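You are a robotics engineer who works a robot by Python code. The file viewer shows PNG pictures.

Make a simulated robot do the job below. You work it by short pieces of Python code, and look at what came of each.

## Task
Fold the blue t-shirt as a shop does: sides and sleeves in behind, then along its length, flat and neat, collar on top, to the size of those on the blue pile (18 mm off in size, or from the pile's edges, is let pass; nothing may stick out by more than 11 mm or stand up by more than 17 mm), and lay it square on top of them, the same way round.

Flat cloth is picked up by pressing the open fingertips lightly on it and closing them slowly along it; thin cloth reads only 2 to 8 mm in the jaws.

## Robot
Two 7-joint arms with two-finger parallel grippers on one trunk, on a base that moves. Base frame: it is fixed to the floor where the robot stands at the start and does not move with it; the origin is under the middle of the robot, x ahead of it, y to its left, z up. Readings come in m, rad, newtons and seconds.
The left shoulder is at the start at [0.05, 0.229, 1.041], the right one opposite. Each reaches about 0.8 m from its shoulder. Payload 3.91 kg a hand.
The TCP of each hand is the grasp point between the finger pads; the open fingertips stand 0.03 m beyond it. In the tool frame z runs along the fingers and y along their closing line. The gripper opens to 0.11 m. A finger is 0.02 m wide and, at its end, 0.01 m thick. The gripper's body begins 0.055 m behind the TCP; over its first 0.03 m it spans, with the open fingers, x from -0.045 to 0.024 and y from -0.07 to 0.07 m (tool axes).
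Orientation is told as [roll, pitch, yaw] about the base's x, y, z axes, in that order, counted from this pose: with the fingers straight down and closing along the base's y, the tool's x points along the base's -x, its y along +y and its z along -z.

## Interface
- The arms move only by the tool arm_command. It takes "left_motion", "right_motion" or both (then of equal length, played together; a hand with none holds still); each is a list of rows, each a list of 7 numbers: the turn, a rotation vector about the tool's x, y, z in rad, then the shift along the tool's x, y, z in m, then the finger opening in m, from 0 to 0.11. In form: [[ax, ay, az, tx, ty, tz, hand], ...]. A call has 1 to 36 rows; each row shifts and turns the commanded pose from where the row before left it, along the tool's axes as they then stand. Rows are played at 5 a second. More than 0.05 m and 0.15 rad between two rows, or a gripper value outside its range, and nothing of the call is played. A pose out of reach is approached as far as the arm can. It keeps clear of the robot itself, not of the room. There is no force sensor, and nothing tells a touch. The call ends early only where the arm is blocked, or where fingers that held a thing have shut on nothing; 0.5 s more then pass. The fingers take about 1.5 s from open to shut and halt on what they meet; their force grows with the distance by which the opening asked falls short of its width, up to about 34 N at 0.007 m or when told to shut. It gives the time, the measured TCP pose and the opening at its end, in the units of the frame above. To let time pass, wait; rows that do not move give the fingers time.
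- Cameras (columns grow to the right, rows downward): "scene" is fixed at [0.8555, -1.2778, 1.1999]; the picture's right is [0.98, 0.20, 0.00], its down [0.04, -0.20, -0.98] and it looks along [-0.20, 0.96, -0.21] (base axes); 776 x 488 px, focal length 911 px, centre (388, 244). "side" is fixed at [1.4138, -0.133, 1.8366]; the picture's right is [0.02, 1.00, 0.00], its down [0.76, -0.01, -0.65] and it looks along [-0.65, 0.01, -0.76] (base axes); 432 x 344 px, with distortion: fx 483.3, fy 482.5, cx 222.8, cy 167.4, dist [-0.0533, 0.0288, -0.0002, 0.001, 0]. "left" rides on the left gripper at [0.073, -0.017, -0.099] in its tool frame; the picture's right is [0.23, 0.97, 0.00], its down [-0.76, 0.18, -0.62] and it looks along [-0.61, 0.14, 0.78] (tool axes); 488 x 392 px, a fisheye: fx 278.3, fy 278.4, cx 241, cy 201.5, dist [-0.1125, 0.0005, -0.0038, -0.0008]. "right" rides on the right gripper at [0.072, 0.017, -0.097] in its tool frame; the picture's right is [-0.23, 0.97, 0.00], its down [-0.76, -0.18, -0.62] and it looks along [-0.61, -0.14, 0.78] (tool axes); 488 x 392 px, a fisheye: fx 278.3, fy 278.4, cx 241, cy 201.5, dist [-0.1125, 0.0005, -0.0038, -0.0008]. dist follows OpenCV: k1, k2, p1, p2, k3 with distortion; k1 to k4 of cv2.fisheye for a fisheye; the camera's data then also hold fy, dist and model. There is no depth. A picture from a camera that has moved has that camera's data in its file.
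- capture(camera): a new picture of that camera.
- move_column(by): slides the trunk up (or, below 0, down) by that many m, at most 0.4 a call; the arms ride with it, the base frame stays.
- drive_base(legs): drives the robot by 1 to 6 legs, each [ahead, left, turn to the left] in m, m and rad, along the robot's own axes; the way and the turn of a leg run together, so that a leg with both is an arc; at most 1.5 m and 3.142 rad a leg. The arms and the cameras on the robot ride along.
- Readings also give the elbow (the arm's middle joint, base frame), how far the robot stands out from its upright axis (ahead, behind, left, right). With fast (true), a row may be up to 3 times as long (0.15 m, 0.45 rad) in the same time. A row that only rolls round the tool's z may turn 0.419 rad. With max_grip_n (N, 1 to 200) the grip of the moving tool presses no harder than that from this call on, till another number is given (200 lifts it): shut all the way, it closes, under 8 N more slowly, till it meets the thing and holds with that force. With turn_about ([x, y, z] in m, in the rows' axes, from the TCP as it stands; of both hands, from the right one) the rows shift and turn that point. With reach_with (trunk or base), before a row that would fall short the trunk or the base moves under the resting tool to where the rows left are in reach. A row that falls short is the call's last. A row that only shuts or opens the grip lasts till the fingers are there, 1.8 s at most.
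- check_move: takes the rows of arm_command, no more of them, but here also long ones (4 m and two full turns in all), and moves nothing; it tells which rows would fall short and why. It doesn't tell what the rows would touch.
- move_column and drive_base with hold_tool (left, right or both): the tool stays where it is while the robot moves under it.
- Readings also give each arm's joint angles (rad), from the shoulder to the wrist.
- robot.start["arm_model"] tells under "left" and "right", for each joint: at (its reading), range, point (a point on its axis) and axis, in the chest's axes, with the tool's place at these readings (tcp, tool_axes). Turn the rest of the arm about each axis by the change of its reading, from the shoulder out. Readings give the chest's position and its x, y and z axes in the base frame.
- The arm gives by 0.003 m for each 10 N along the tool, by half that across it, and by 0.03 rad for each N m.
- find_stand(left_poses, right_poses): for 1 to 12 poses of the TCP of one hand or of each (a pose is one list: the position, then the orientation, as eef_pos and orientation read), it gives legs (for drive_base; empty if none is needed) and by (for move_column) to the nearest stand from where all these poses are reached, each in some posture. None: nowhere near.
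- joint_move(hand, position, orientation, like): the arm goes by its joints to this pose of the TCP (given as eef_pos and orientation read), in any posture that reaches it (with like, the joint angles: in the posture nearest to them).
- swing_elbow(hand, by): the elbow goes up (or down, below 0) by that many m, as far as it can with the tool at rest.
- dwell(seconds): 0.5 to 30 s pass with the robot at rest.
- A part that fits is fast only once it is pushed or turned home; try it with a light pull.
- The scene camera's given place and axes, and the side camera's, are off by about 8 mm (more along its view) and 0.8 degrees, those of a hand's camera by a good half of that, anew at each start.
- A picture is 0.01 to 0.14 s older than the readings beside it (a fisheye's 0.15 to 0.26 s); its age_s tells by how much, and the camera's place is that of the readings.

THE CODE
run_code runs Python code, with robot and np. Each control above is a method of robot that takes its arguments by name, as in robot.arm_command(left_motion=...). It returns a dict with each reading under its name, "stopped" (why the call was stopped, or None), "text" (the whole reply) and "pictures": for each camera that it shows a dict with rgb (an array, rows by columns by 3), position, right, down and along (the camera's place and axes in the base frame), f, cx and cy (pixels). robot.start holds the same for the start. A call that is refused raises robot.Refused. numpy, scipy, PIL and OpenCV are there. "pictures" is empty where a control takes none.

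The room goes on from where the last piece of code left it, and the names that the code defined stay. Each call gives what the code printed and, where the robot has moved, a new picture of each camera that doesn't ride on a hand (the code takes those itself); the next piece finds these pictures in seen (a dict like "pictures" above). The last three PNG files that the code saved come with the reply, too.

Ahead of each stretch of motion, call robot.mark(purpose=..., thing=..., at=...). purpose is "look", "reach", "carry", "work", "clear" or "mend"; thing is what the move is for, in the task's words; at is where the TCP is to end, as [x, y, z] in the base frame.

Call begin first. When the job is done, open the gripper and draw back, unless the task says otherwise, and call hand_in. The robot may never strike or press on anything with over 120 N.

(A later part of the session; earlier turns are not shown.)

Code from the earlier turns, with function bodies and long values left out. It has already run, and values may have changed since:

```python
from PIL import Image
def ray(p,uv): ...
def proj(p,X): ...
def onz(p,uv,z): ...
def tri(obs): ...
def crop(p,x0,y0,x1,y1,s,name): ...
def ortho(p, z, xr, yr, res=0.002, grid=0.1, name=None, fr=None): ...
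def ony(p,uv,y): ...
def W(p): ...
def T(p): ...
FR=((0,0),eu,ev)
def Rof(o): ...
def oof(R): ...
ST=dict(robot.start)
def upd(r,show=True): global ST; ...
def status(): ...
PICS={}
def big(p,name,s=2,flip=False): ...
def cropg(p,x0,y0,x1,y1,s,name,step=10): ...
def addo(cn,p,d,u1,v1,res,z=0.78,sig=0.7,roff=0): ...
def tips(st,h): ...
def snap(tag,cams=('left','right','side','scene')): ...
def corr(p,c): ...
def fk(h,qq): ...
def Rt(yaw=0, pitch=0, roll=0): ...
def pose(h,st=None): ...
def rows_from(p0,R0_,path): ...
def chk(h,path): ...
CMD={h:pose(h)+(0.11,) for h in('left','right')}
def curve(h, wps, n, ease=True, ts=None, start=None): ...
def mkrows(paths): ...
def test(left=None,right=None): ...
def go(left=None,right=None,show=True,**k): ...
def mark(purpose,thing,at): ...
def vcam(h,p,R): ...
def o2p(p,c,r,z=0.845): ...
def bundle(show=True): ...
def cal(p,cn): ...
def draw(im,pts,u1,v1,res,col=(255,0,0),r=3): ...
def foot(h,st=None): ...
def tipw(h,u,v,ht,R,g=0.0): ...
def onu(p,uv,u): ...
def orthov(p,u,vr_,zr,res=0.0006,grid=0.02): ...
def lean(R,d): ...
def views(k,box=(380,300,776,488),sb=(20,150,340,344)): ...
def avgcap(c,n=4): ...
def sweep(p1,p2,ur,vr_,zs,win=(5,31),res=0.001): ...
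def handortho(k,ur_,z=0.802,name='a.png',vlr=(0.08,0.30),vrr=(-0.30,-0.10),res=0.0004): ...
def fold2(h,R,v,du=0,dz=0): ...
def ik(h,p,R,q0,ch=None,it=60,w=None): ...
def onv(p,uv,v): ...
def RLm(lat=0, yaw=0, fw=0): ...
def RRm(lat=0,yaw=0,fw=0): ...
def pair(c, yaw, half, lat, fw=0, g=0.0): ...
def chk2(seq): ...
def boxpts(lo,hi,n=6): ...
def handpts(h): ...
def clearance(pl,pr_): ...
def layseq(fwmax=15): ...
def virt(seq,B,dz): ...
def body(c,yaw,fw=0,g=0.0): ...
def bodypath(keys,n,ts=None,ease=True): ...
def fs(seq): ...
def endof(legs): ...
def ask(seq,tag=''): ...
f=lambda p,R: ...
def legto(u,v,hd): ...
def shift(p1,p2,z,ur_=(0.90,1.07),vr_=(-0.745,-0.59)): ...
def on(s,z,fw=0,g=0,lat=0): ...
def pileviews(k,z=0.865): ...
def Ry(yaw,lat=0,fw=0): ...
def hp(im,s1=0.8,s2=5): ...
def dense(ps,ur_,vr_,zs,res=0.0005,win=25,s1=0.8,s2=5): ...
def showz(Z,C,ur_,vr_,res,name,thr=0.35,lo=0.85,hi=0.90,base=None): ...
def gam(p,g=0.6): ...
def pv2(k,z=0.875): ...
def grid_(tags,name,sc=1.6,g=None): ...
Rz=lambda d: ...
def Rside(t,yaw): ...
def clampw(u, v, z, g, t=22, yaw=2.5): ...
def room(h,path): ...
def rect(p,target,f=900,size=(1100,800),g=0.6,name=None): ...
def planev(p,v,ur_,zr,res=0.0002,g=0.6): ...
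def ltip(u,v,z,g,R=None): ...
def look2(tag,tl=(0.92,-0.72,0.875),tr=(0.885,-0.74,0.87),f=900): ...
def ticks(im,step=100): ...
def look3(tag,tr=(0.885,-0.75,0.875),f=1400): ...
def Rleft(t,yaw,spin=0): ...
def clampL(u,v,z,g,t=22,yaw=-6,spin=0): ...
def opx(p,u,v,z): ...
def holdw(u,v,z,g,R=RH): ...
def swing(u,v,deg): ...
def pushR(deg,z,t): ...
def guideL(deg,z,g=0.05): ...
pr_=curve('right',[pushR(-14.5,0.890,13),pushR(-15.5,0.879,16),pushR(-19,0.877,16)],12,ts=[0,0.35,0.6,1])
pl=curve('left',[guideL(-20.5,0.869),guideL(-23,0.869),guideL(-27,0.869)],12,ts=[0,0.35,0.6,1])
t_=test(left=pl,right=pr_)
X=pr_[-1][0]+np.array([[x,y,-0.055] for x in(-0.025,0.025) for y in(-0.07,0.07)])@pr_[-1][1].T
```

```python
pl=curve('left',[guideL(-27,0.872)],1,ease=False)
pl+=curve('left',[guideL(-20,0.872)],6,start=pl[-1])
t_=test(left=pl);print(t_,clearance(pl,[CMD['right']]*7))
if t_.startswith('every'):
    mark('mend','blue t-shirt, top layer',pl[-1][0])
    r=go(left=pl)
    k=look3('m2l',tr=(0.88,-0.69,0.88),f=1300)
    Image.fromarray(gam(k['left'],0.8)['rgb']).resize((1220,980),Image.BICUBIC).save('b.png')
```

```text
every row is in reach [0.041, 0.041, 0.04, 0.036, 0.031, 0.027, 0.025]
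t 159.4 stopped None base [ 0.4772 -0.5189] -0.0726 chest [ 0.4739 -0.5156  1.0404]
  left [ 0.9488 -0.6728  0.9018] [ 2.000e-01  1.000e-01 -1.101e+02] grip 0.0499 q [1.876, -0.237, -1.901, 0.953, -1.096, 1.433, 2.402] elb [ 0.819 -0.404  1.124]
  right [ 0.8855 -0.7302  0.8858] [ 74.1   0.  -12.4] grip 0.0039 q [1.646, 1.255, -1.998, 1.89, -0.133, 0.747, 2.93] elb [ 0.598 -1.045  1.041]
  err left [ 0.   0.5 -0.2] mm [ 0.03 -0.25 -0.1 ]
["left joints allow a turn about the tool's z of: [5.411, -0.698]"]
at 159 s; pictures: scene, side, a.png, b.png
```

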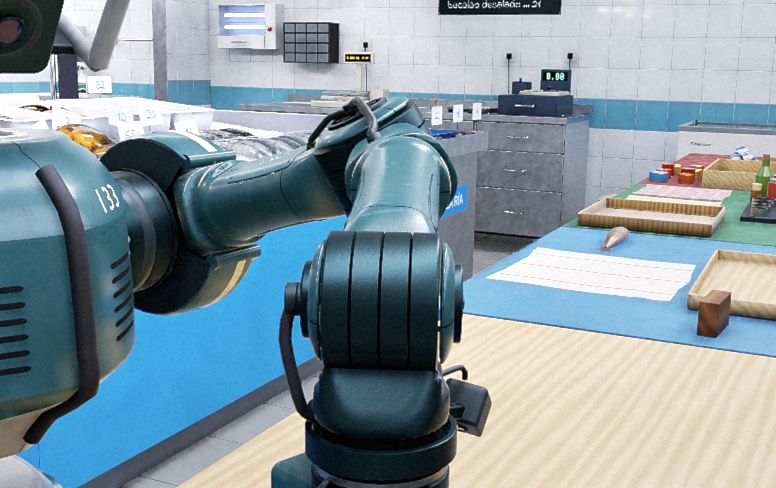

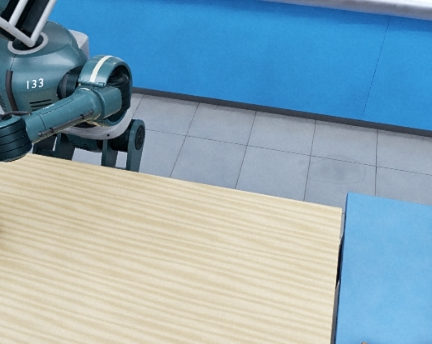

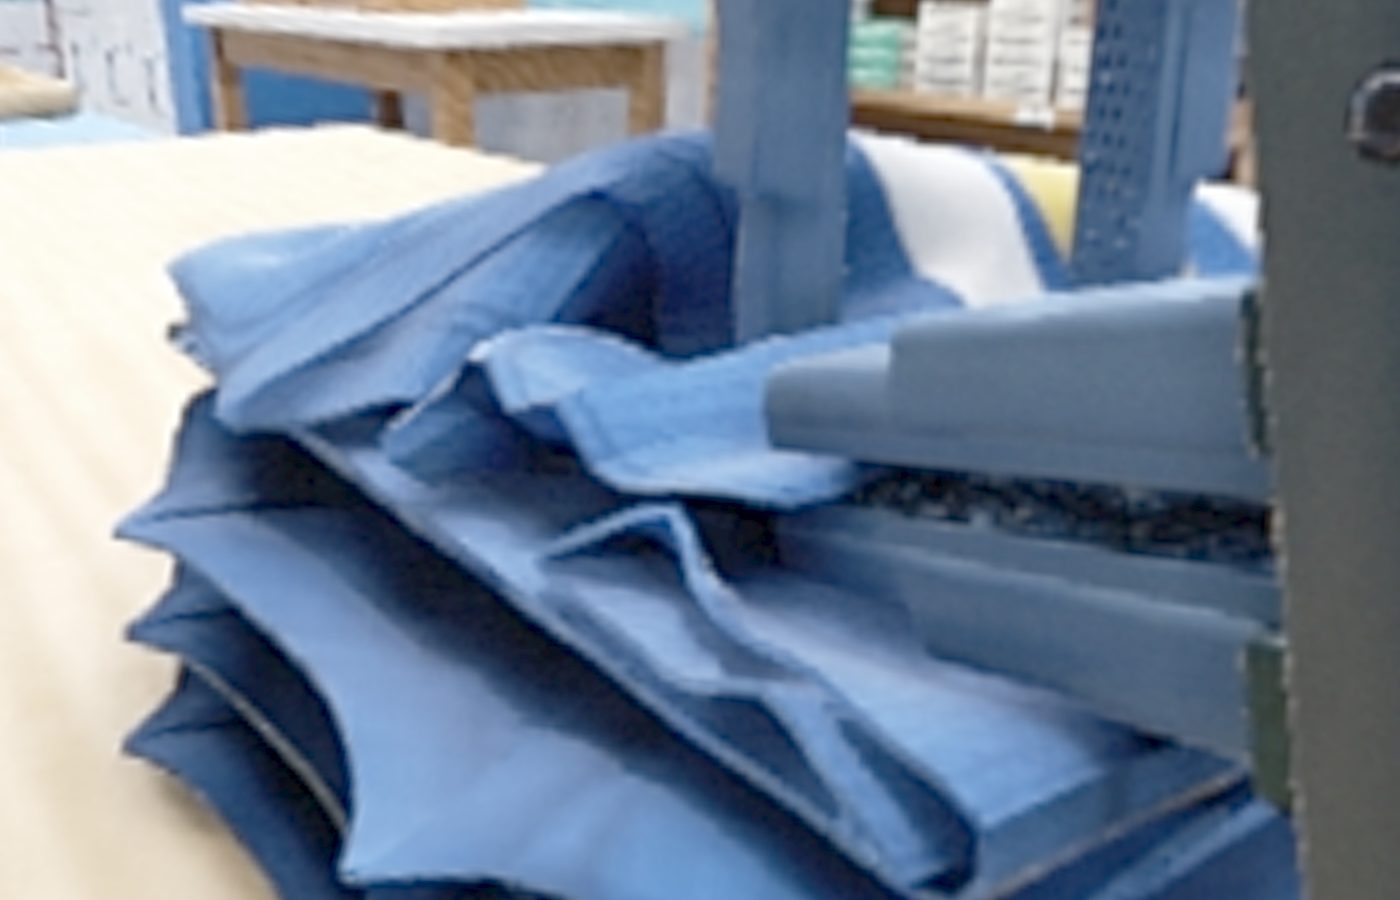

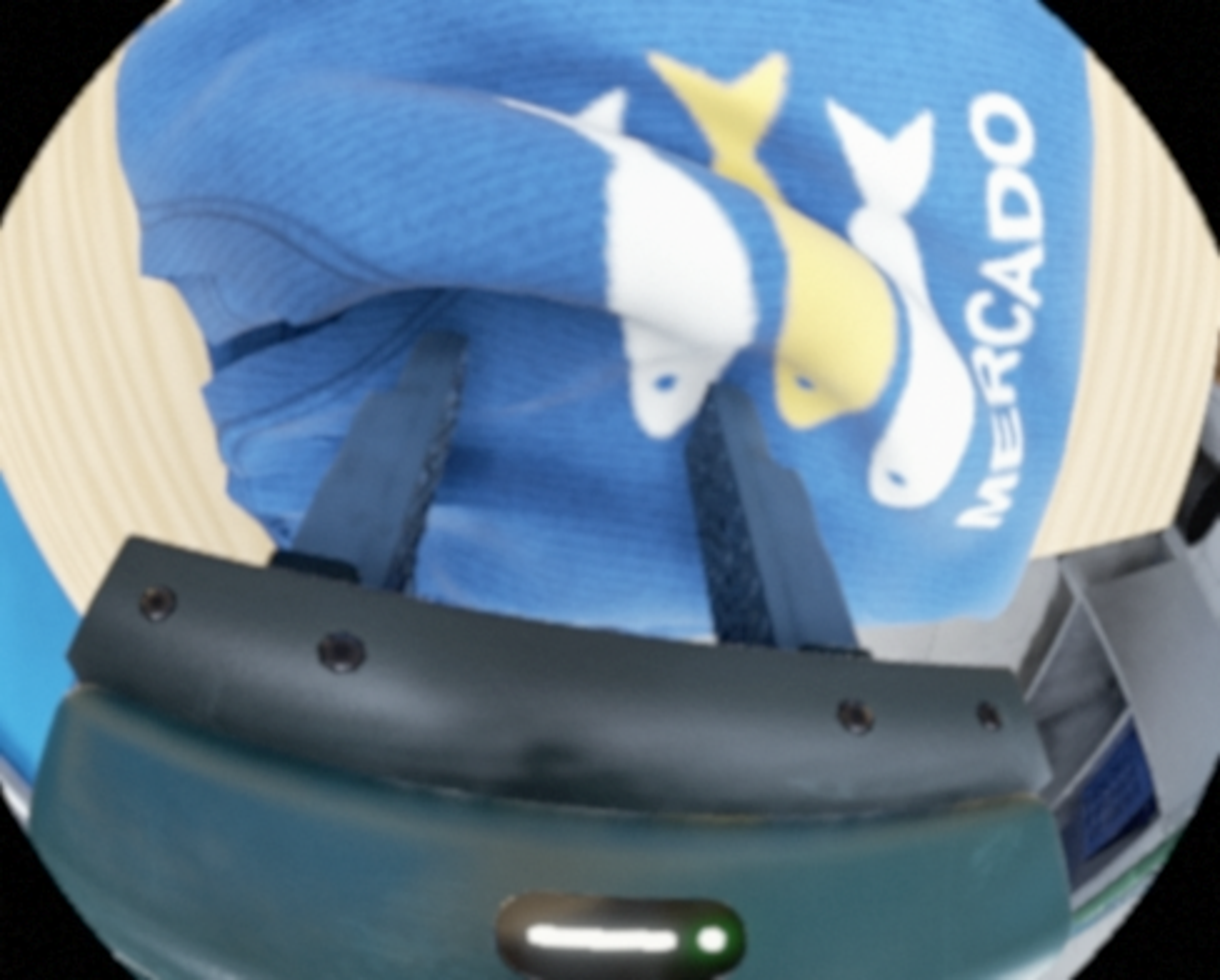

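```python
pl=curve('left',[guideL(-23,0.877),guideL(-26,0.873),guideL(-26,0.8685)],5,ease=False)
pl+=curve('left',[guideL(-15,0.8685)],9,start=pl[-1])
t_=test(left=pl);print(t_,clearance(pl,[CMD['right']]*14))
if t_.startswith('every'):
    r=go(left=pl)
    k=look3('m2m',tr=(0.88,-0.69,0.88),f=1300)
    Image.fromarray(gam(k['left'],0.8)['rgb']).resize((1220,980),Image.BICUBIC).save('b.png')
```

```text
every row is in reach [0.029, 0.034, 0.039, 0.043, 0.038, 0.037, 0.036, 0.033, 0.028, 0.023, 0.019, 0.014, 0.01, 0.008]
t 162.6 stopped None base [ 0.4772 -0.5189] -0.0726 chest [ 0.4739 -0.5156  1.0404]
  left [ 0.9418 -0.685   0.898 ] [ 1.000e-01  2.000e-01 -1.049e+02] grip 0.0499 q [1.871, -0.278, -1.908, 0.923, -1.087, 1.431, 2.503] elb [ 0.815 -0.415  1.121]
  right [ 0.8854 -0.7302  0.8858] [ 74.1   0.  -12.4] grip 0.0039 q [1.646, 1.255, -1.998, 1.89, -0.133, 0.747, 2.93] elb [ 0.598 -1.045  1.041]
  err left [ 0.5 -0.3 -0.5] mm [ 0.19 -0.17  0.11]
["left joints allow a turn about the tool's z of: [5.411, -0.524]"]
at 163 s; pictures: scene, side, a.png, b.png
```

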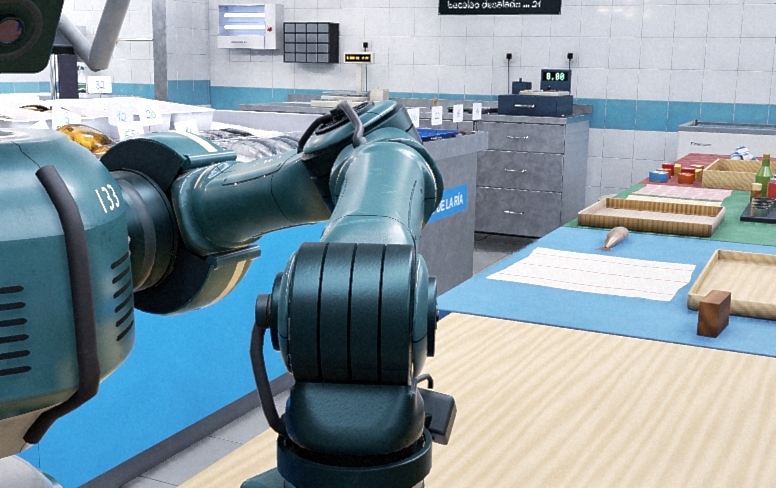

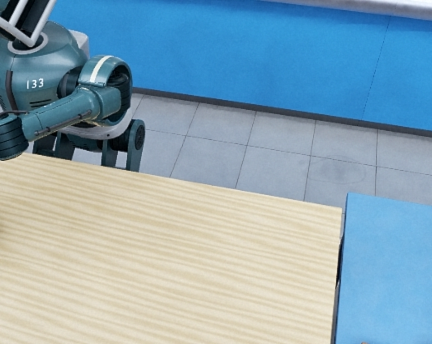

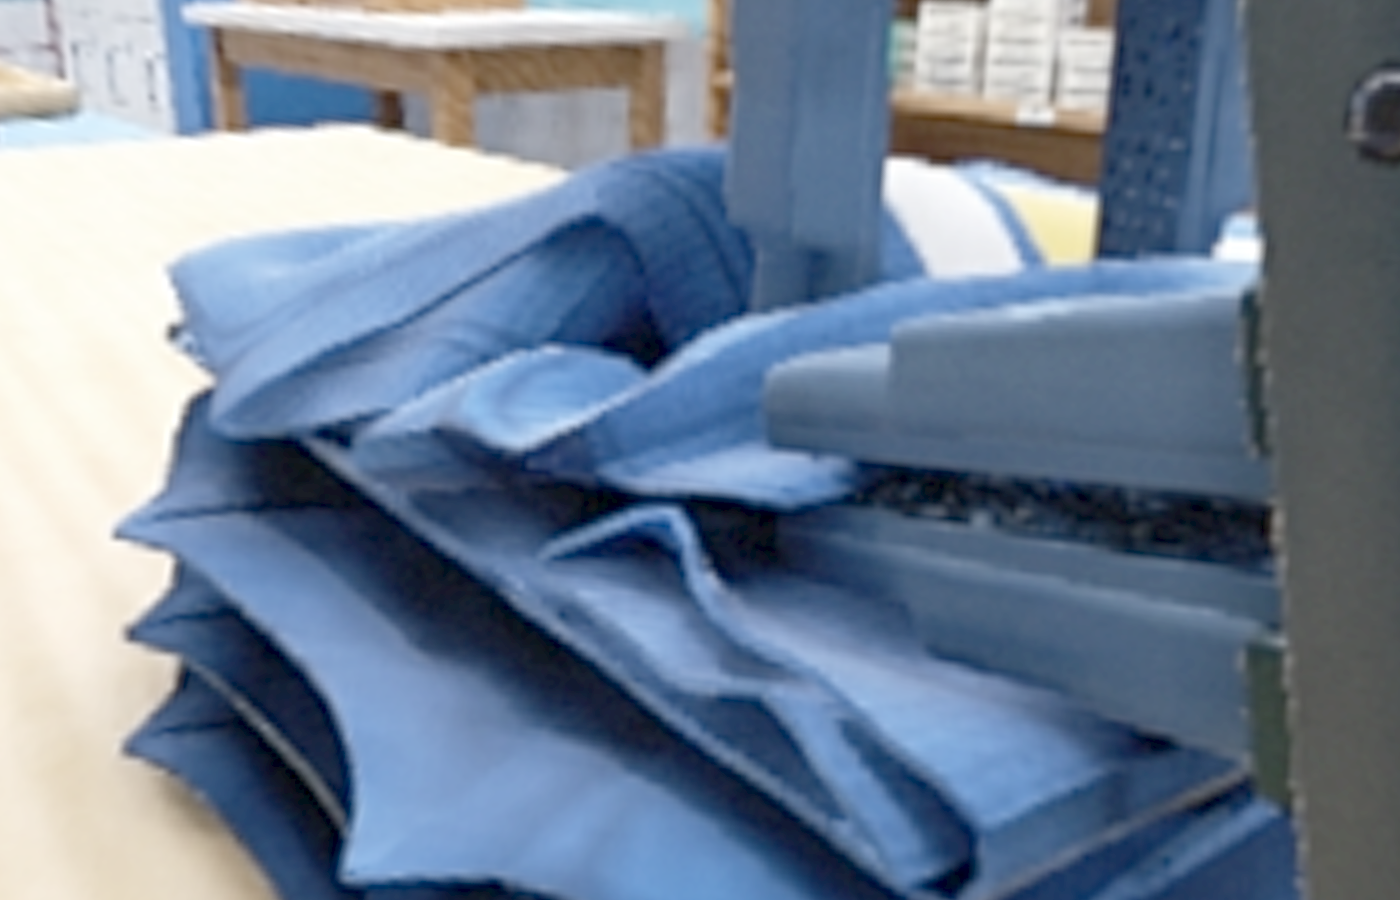

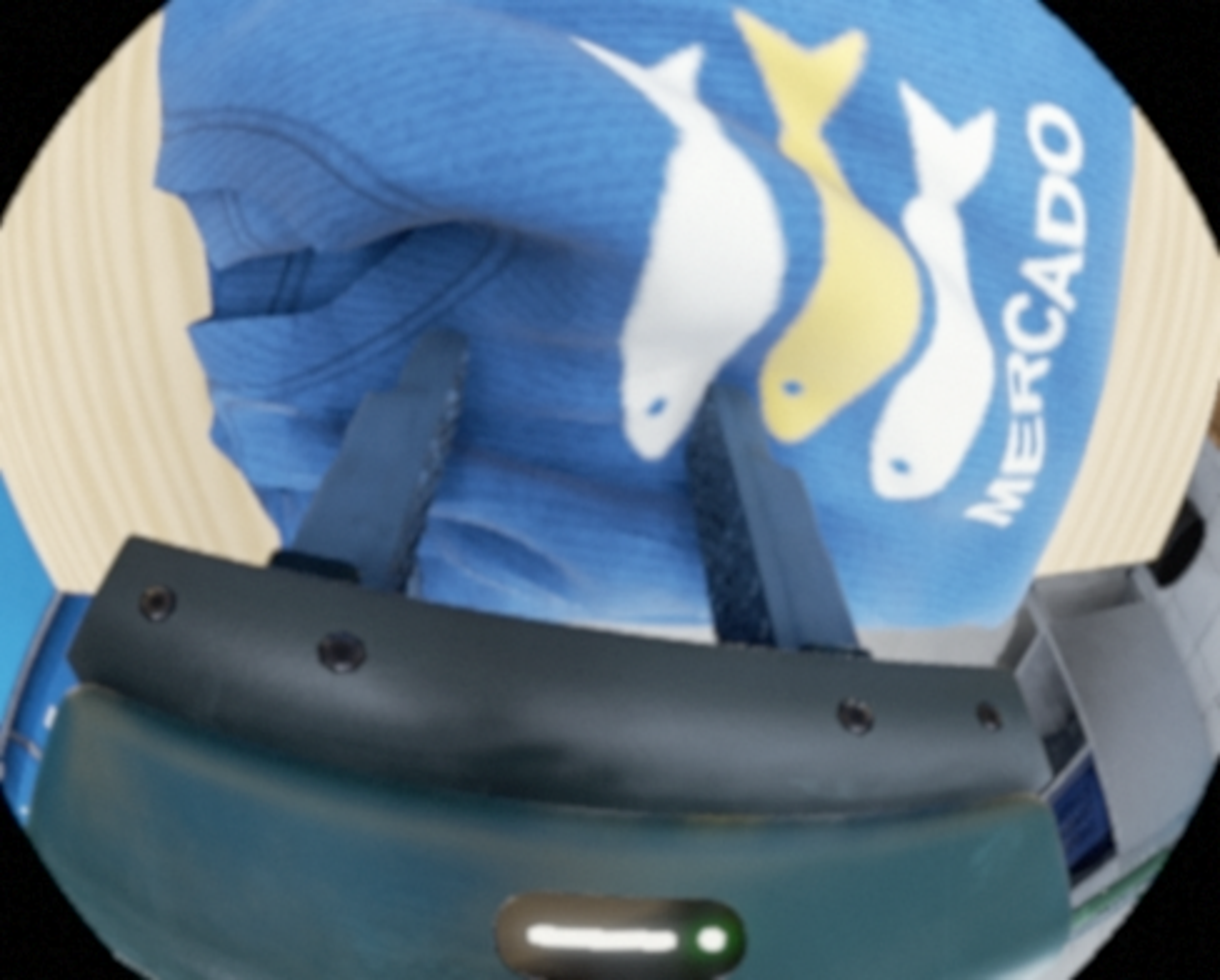

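```python
k=PICS['m2m'];rc=cal(k['right'],'right');lc=cal(k['left'],'left')
qr=rect(rc,(0.88,-0.69,0.88),f=1300,size=(1400,900),g=0.55)
Lp=lambda x,y:np.array([x,y])/2.5-0.3
for n,a,b in [('left neck',(213,418),(157,186)),('right neck',(355,440),(192,326)),('rim apex',(590,215),(430,228)),('band crest',(680,150),(450,212))]:
    X,e=tri([(qr,a),(lc,Lp(*b))]);print(n,T(X).round(4),e)
print(T(lc['position']).round(3),T(rc['position']).round(3))
ims=[ortho(lc,z,(0.82,1.09),(-0.76,-0.54),res=0.0003,fr=FR,grid=0.02) for z in (0.875,0.90)]
Image.fromarray(np.hstack(ims)).save('b.png')
for px in [(400,235),(500,205),(600,168),(680,150),(900,160),(1000,175),(1100,195)]:
    print(px,[onv(qr,px,v)[0].round(3) for v in (-0.60,-0.62,-0.64,-0.66)])
```

```text
left neck [ 0.8466 -0.6182  0.8709] [array([11. ,  5.6]), array([-2.4,  0.1])]
right neck [ 0.8535 -0.6539  0.8762] [array([13.7,  5.1]), array([-2.7, -0.4])]
rim apex [ 0.913  -0.6332  0.896 ] [array([52.3,  3.5]), array([-18.8,  -8.3])]
band crest [ 0.9243 -0.632   0.9059] [array([12.4,  0.6]), array([-5. , -2.7])]
[ 0.947 -0.613  0.996] [ 0.789 -0.805  0.935]
(400, 235) [array([ 0.886, -0.6  ,  0.892]), array([ 0.876, -0.62 ,  0.896]), array([ 0.867, -0.64 ,  0.9  ]), array([ 0.857, -0.66 ,  0.904])]
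(500, 205) [array([ 0.906, -0.6  ,  0.894]), array([ 0.894, -0.62 ,  0.898]), array([ 0.883, -0.64 ,  0.902]), array([ 0.871, -0.66 ,  0.906])]
(600, 168) [array([ 0.927, -0.6  ,  0.899]), array([ 0.914, -0.62 ,  0.903]), array([ 0.9  , -0.64 ,  0.906]), array([ 0.887, -0.66 ,  0.91 ])]
(680, 150) [array([ 0.946, -0.6  ,  0.901]), array([ 0.931, -0.62 ,  0.904]), array([ 0.916, -0.64 ,  0.907]), array([ 0.9  , -0.66 ,  0.911])]
(900, 160) [array([ 1.009, -0.6  ,  0.893]), array([ 0.987, -0.62 ,  0.898]), array([ 0.966, -0.64 ,  0.902]), array([ 0.944, -0.66 ,  0.906])]
(1000, 175) [array([ 1.044, -0.6  ,  0.887]), array([ 1.019, -0.62 ,  0.892]), array([ 0.995, -0.64 ,  0.896]), array([ 0.97 , -0.66 ,  0.901])]
(1100, 195) [array([ 1.086, -0.6  ,  0.878]), array([ 1.057, -0.62 ,  0.883]), array([ 1.028, -0.64 ,  0.889]), array([ 0.999, -0.66 ,  0.894])]
at 163 s; pictures: b.png
```

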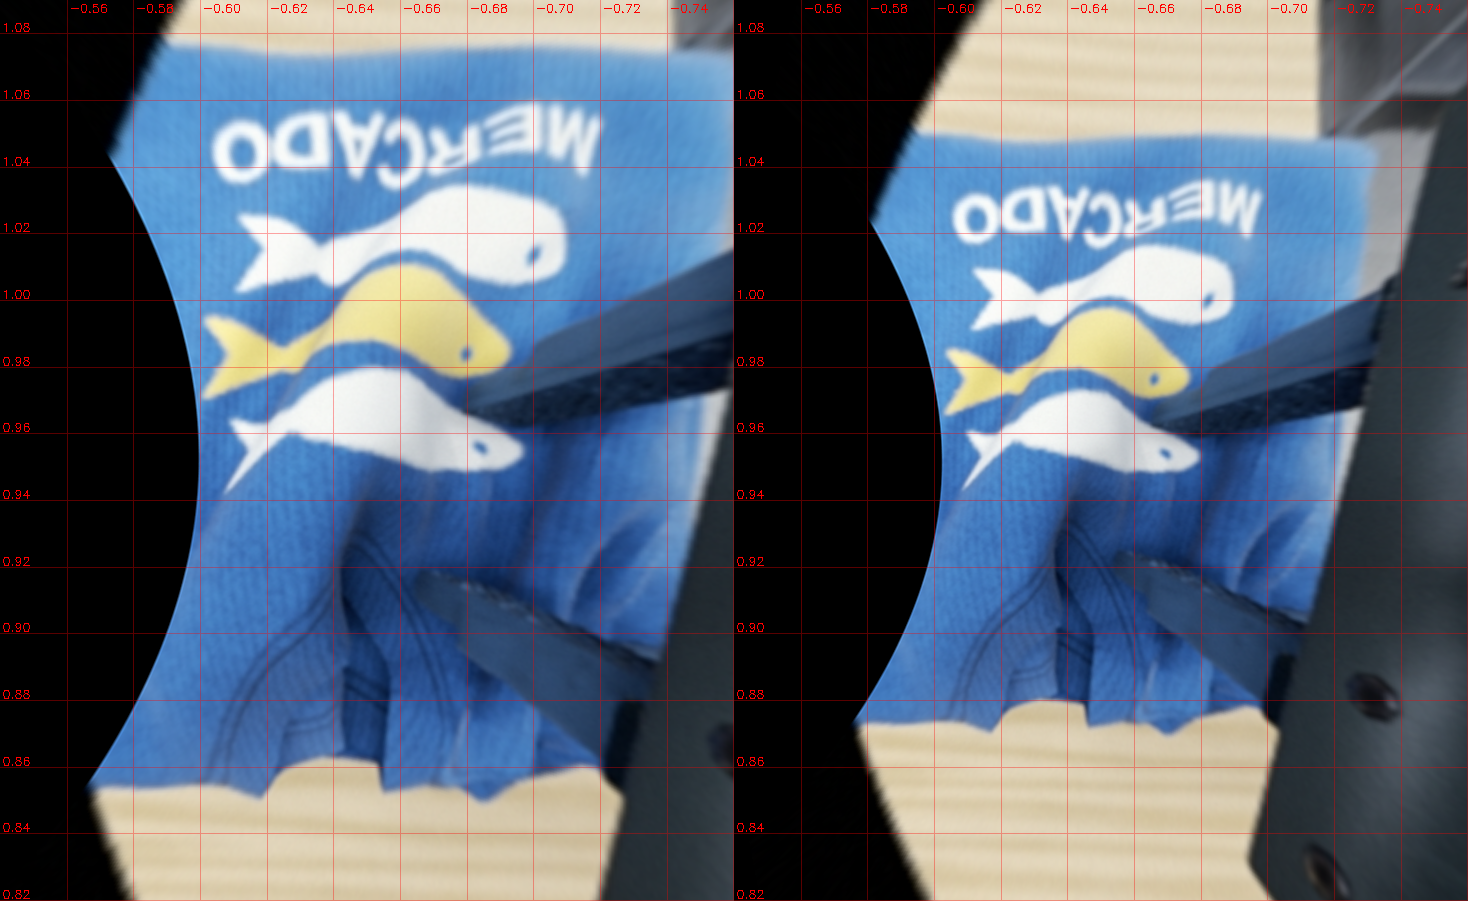

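```python
RC=Rt(-192)
pl=curve('left',[ltip(0.94,-0.678,0.905,0.05,Rt(-112)),ltip(0.925,-0.645,0.922,0.055,Rt(-152)),ltip(0.909,-0.620,0.912,0.055,Rt(-188)),ltip(0.908,-0.618,0.884,0.052,RC)],18)
pl2=curve('left',[ltip(0.90,-0.625,0.93,0,RC),ltip(0.885,-0.65,0.92,0,Rt(-180))],6,start=pl[-1])
t_=test(left=pl+pl2);print(t_,clearance(pl+pl2,[CMD['right']]*24))
if t_.startswith('every'):
    mark('mend','blue t-shirt, top layer',pl[-1][0])
    r=go(left=pl)
    k=look3('m2n',tr=(0.88,-0.66,0.885),f=1300)
    Image.fromarray(gam(k['left'],0.8)['rgb']).resize((1220,980),Image.BICUBIC).save('b.png')
```

```text
every row is in reach [0.013, 0.015, 0.021, 0.029, 0.031, 0.034, 0.035, 0.035, 0.032, 0.031, 0.024, 0.02, 0.018, 0.021, 0.024, 0.027, 0.029, 0.029, 0.027, 0.023, 0.019, 0.012, 0.004, 0.004]
t 166.8 stopped None base [ 0.4772 -0.5189] -0.0726 chest [ 0.4739 -0.5156  1.0405]
  left [ 0.9078 -0.6179  0.9138] [ -0.2  -0.2 167.9] grip 0.0529 q [1.864, 0.019, -1.74, 1.379, -1.25, 1.477, 1.183] elb [ 0.837 -0.327  1.127]
  right [ 0.8854 -0.7303  0.8859] [ 74.1   0.  -12.4] grip 0.0039 q [1.646, 1.255, -1.998, 1.89, -0.133, 0.747, 2.93] elb [ 0.598 -1.045  1.041]
  err left [-0.2  0.1 -0.2] mm [ 0.22  0.19 -0.1 ]
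["left joints allow a turn about the tool's z of: [4.189, -1.92]"]
at 167 s; pictures: scene, side, a.png, b.png
```

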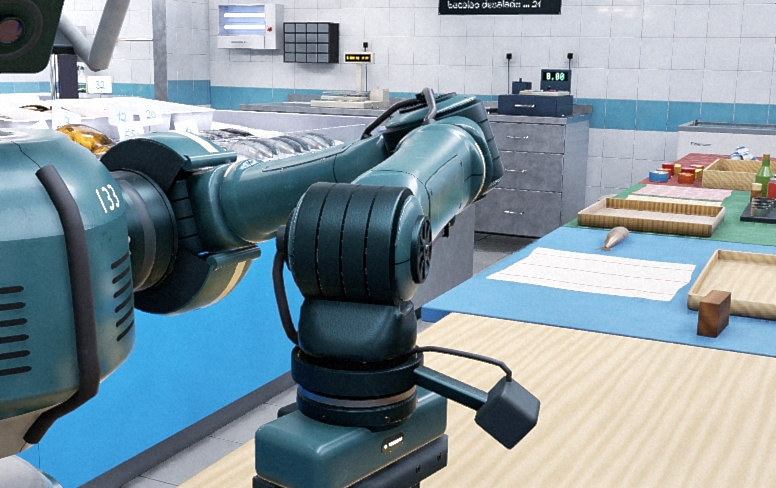

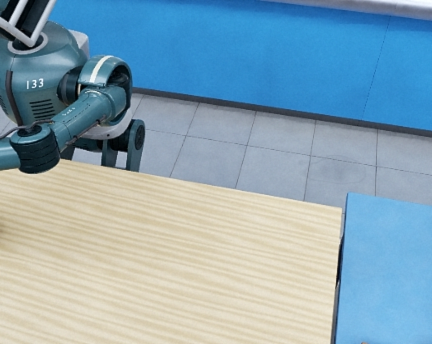

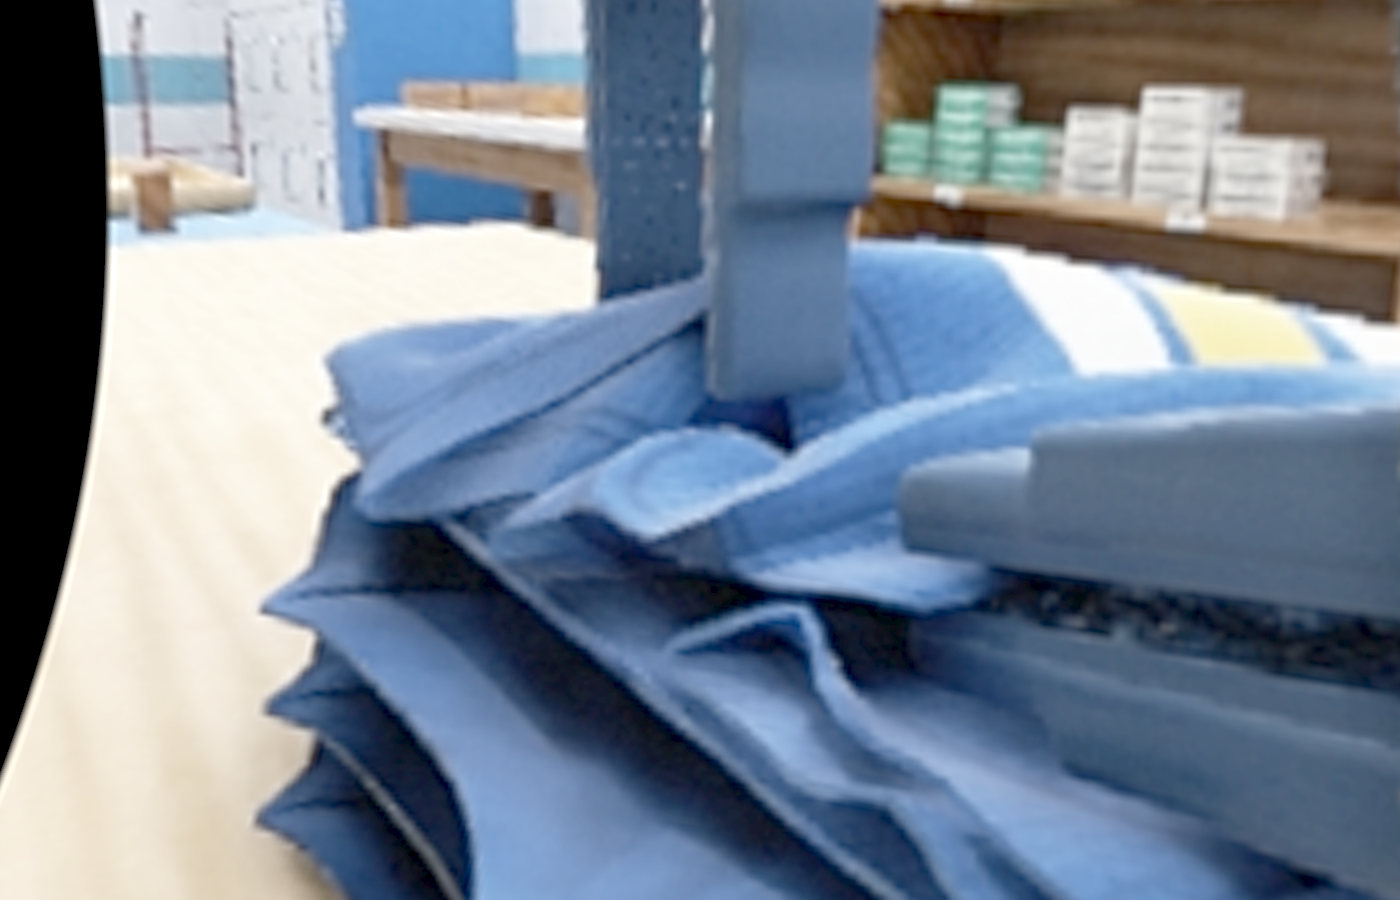

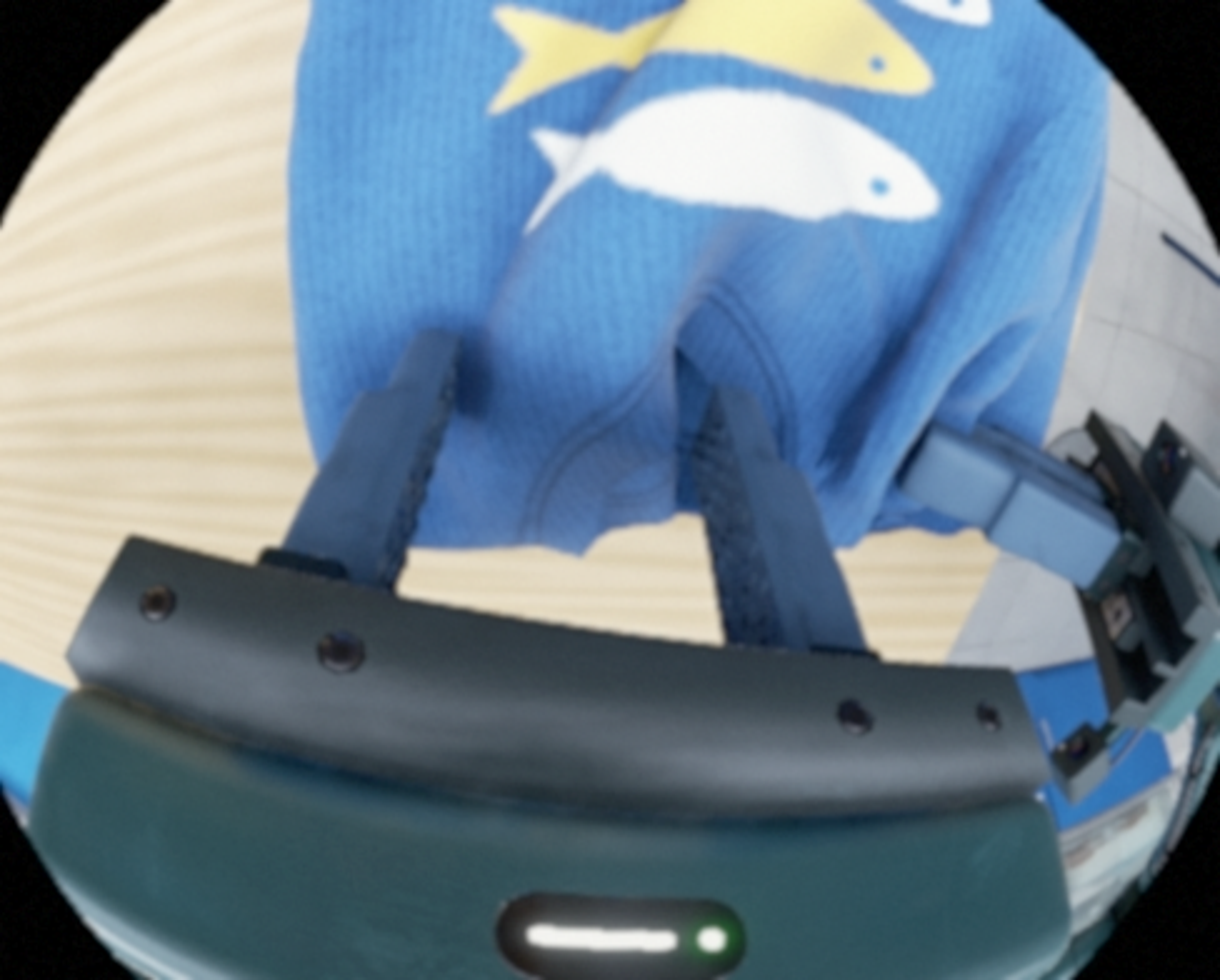

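```python
pl=curve('left',[ltip(0.908,-0.617,0.880,0.045,RC),ltip(0.908,-0.616,0.881,0.0,RC)],10,ease=False,ts=[0,0.2,1])
pl+=[pl[-1]]*2
r=go(left=pl)
print(ST['left_gripper'] if 'left_gripper' in ST else [kk for kk in ST if 'left' in kk])
k=look3('m2o',tr=(0.88,-0.66,0.885),f=1300)
Image.fromarray(gam(k['left'],0.8)['rgb']).resize((1220,980),Image.BICUBIC).save('b.png')
```

```text
t 175.5 stopped None base [ 0.4772 -0.5189] -0.0726 chest [ 0.474  -0.5156  1.0404]
  left [ 0.9087 -0.6162  0.9106] [ -0.2  -0.2 168. ] grip 0.0076 q [1.859, 0.023, -1.745, 1.384, -1.253, 1.471, 1.185] elb [ 0.838 -0.326  1.125]
  right [ 0.8855 -0.7302  0.8858] [ 74.1   0.  -12.4] grip 0.0039 q [1.646, 1.255, -1.998, 1.89, -0.133, 0.747, 2.93] elb [ 0.598 -1.045  1.041]
  err left [ 0.7 -0.2 -0.4] mm [0.22 0.19 0.01]
["left joints allow a turn about the tool's z of: [4.189, -1.92]"]
['left_eef_pos', 'left_orientation', 'left_grip_width', 'left_joint angles', 'left_elbow', "left joints allow a turn about the tool's z of", 'trunk travel left (down, up)']
at 176 s; pictures: scene, side, a.png, b.png
```

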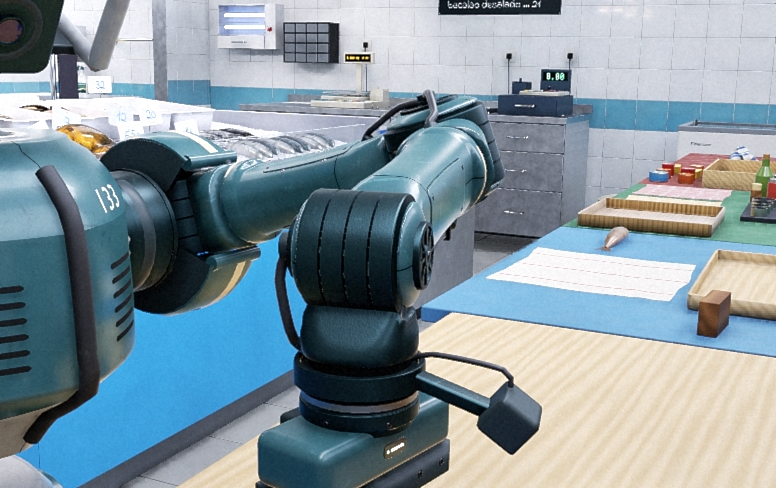

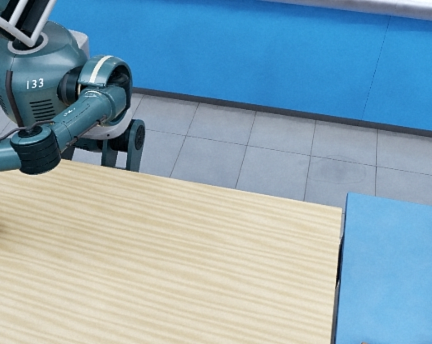

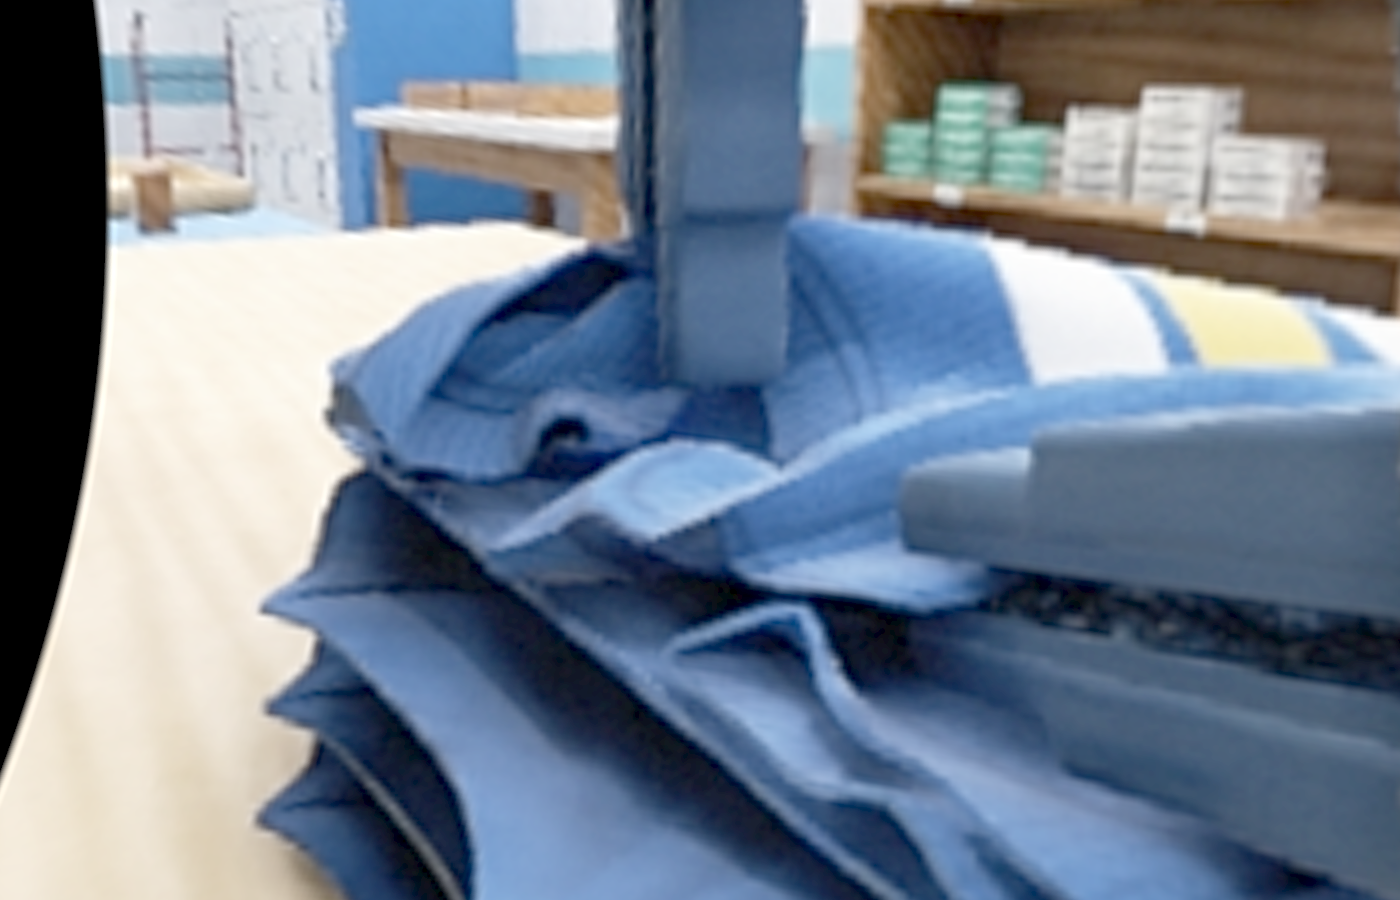

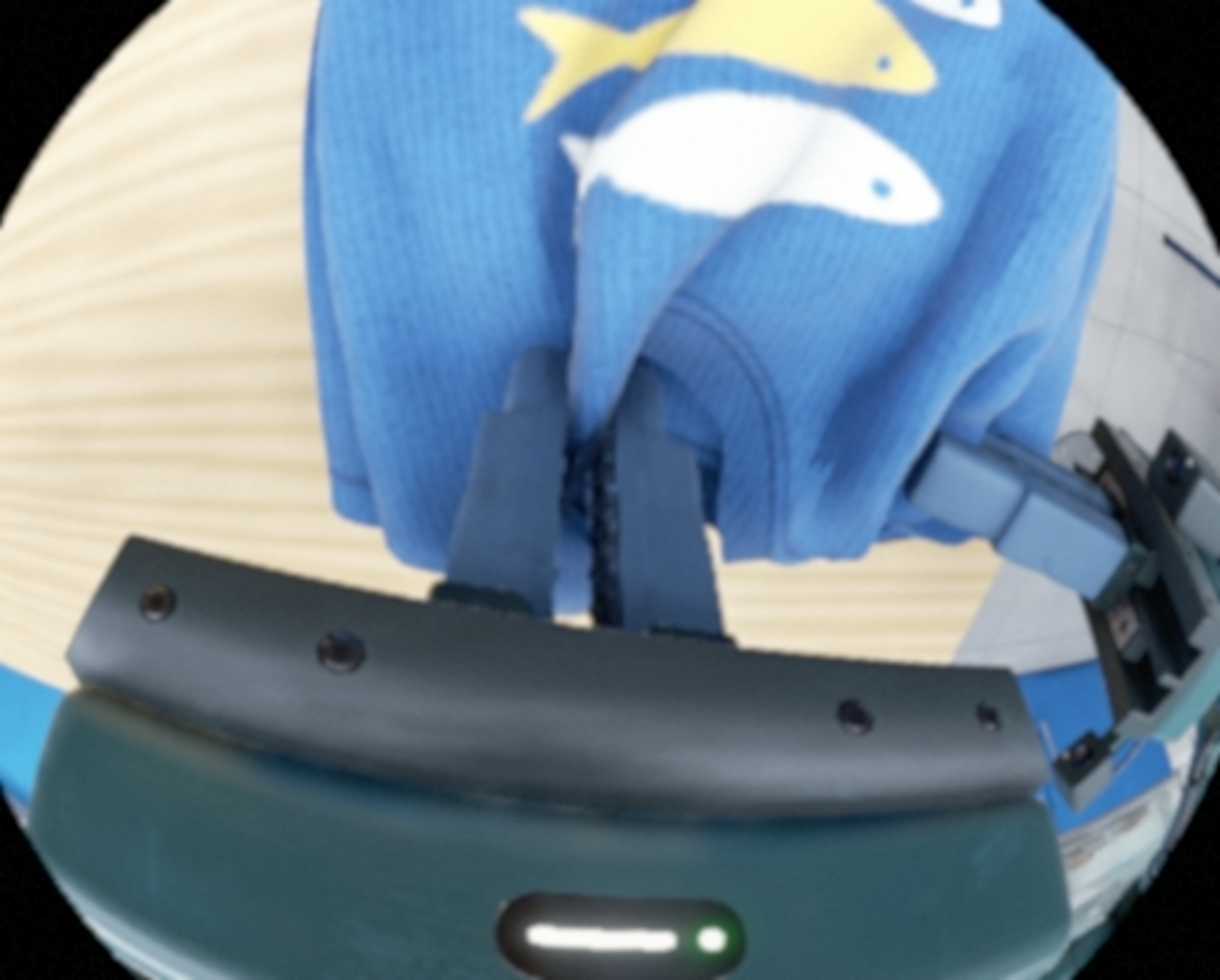

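```python
pl=curve('left',[ltip(0.894,-0.609,0.926,0.0,Rt(-186))],7)
r=go(left=pl)
k=look3('m2p',tr=(0.88,-0.66,0.89),f=1300)
Image.fromarray(gam(k['left'],0.8)['rgb']).resize((1220,980),Image.BICUBIC).save('b.png')
Image.fromarray(np.hstack([ortho(cal(PICS[t]['left'],'left'),0.86,(0.82,1.02),(-0.78,-0.52),res=0.0003,fr=FR,grid=0.02) for t in ('m2o','m2p')])).save('c.png')
```

```text
t 177.3 stopped None base [ 0.4772 -0.5189] -0.0726 chest [ 0.4739 -0.5156  1.0404]
  left [ 0.8943 -0.6086  0.9562] [-2.00e-01  1.00e-01  1.74e+02] grip 0.0074 q [1.944, 0.054, -1.695, 1.429, -1.189, 1.531, 1.314] elb [ 0.83  -0.315  1.152]
  right [ 0.8855 -0.7302  0.8858] [ 74.1   0.  -12.4] grip 0.0039 q [1.646, 1.255, -1.998, 1.89, -0.133, 0.747, 2.93] elb [ 0.598 -1.045  1.041]
  err left [0.3 0.4 0.2] mm [ 0.22 -0.14 -0.03]
["left joints allow a turn about the tool's z of: [4.363, -2.269]"]
at 178 s; pictures: scene, side, a.png, b.png, c.png
```

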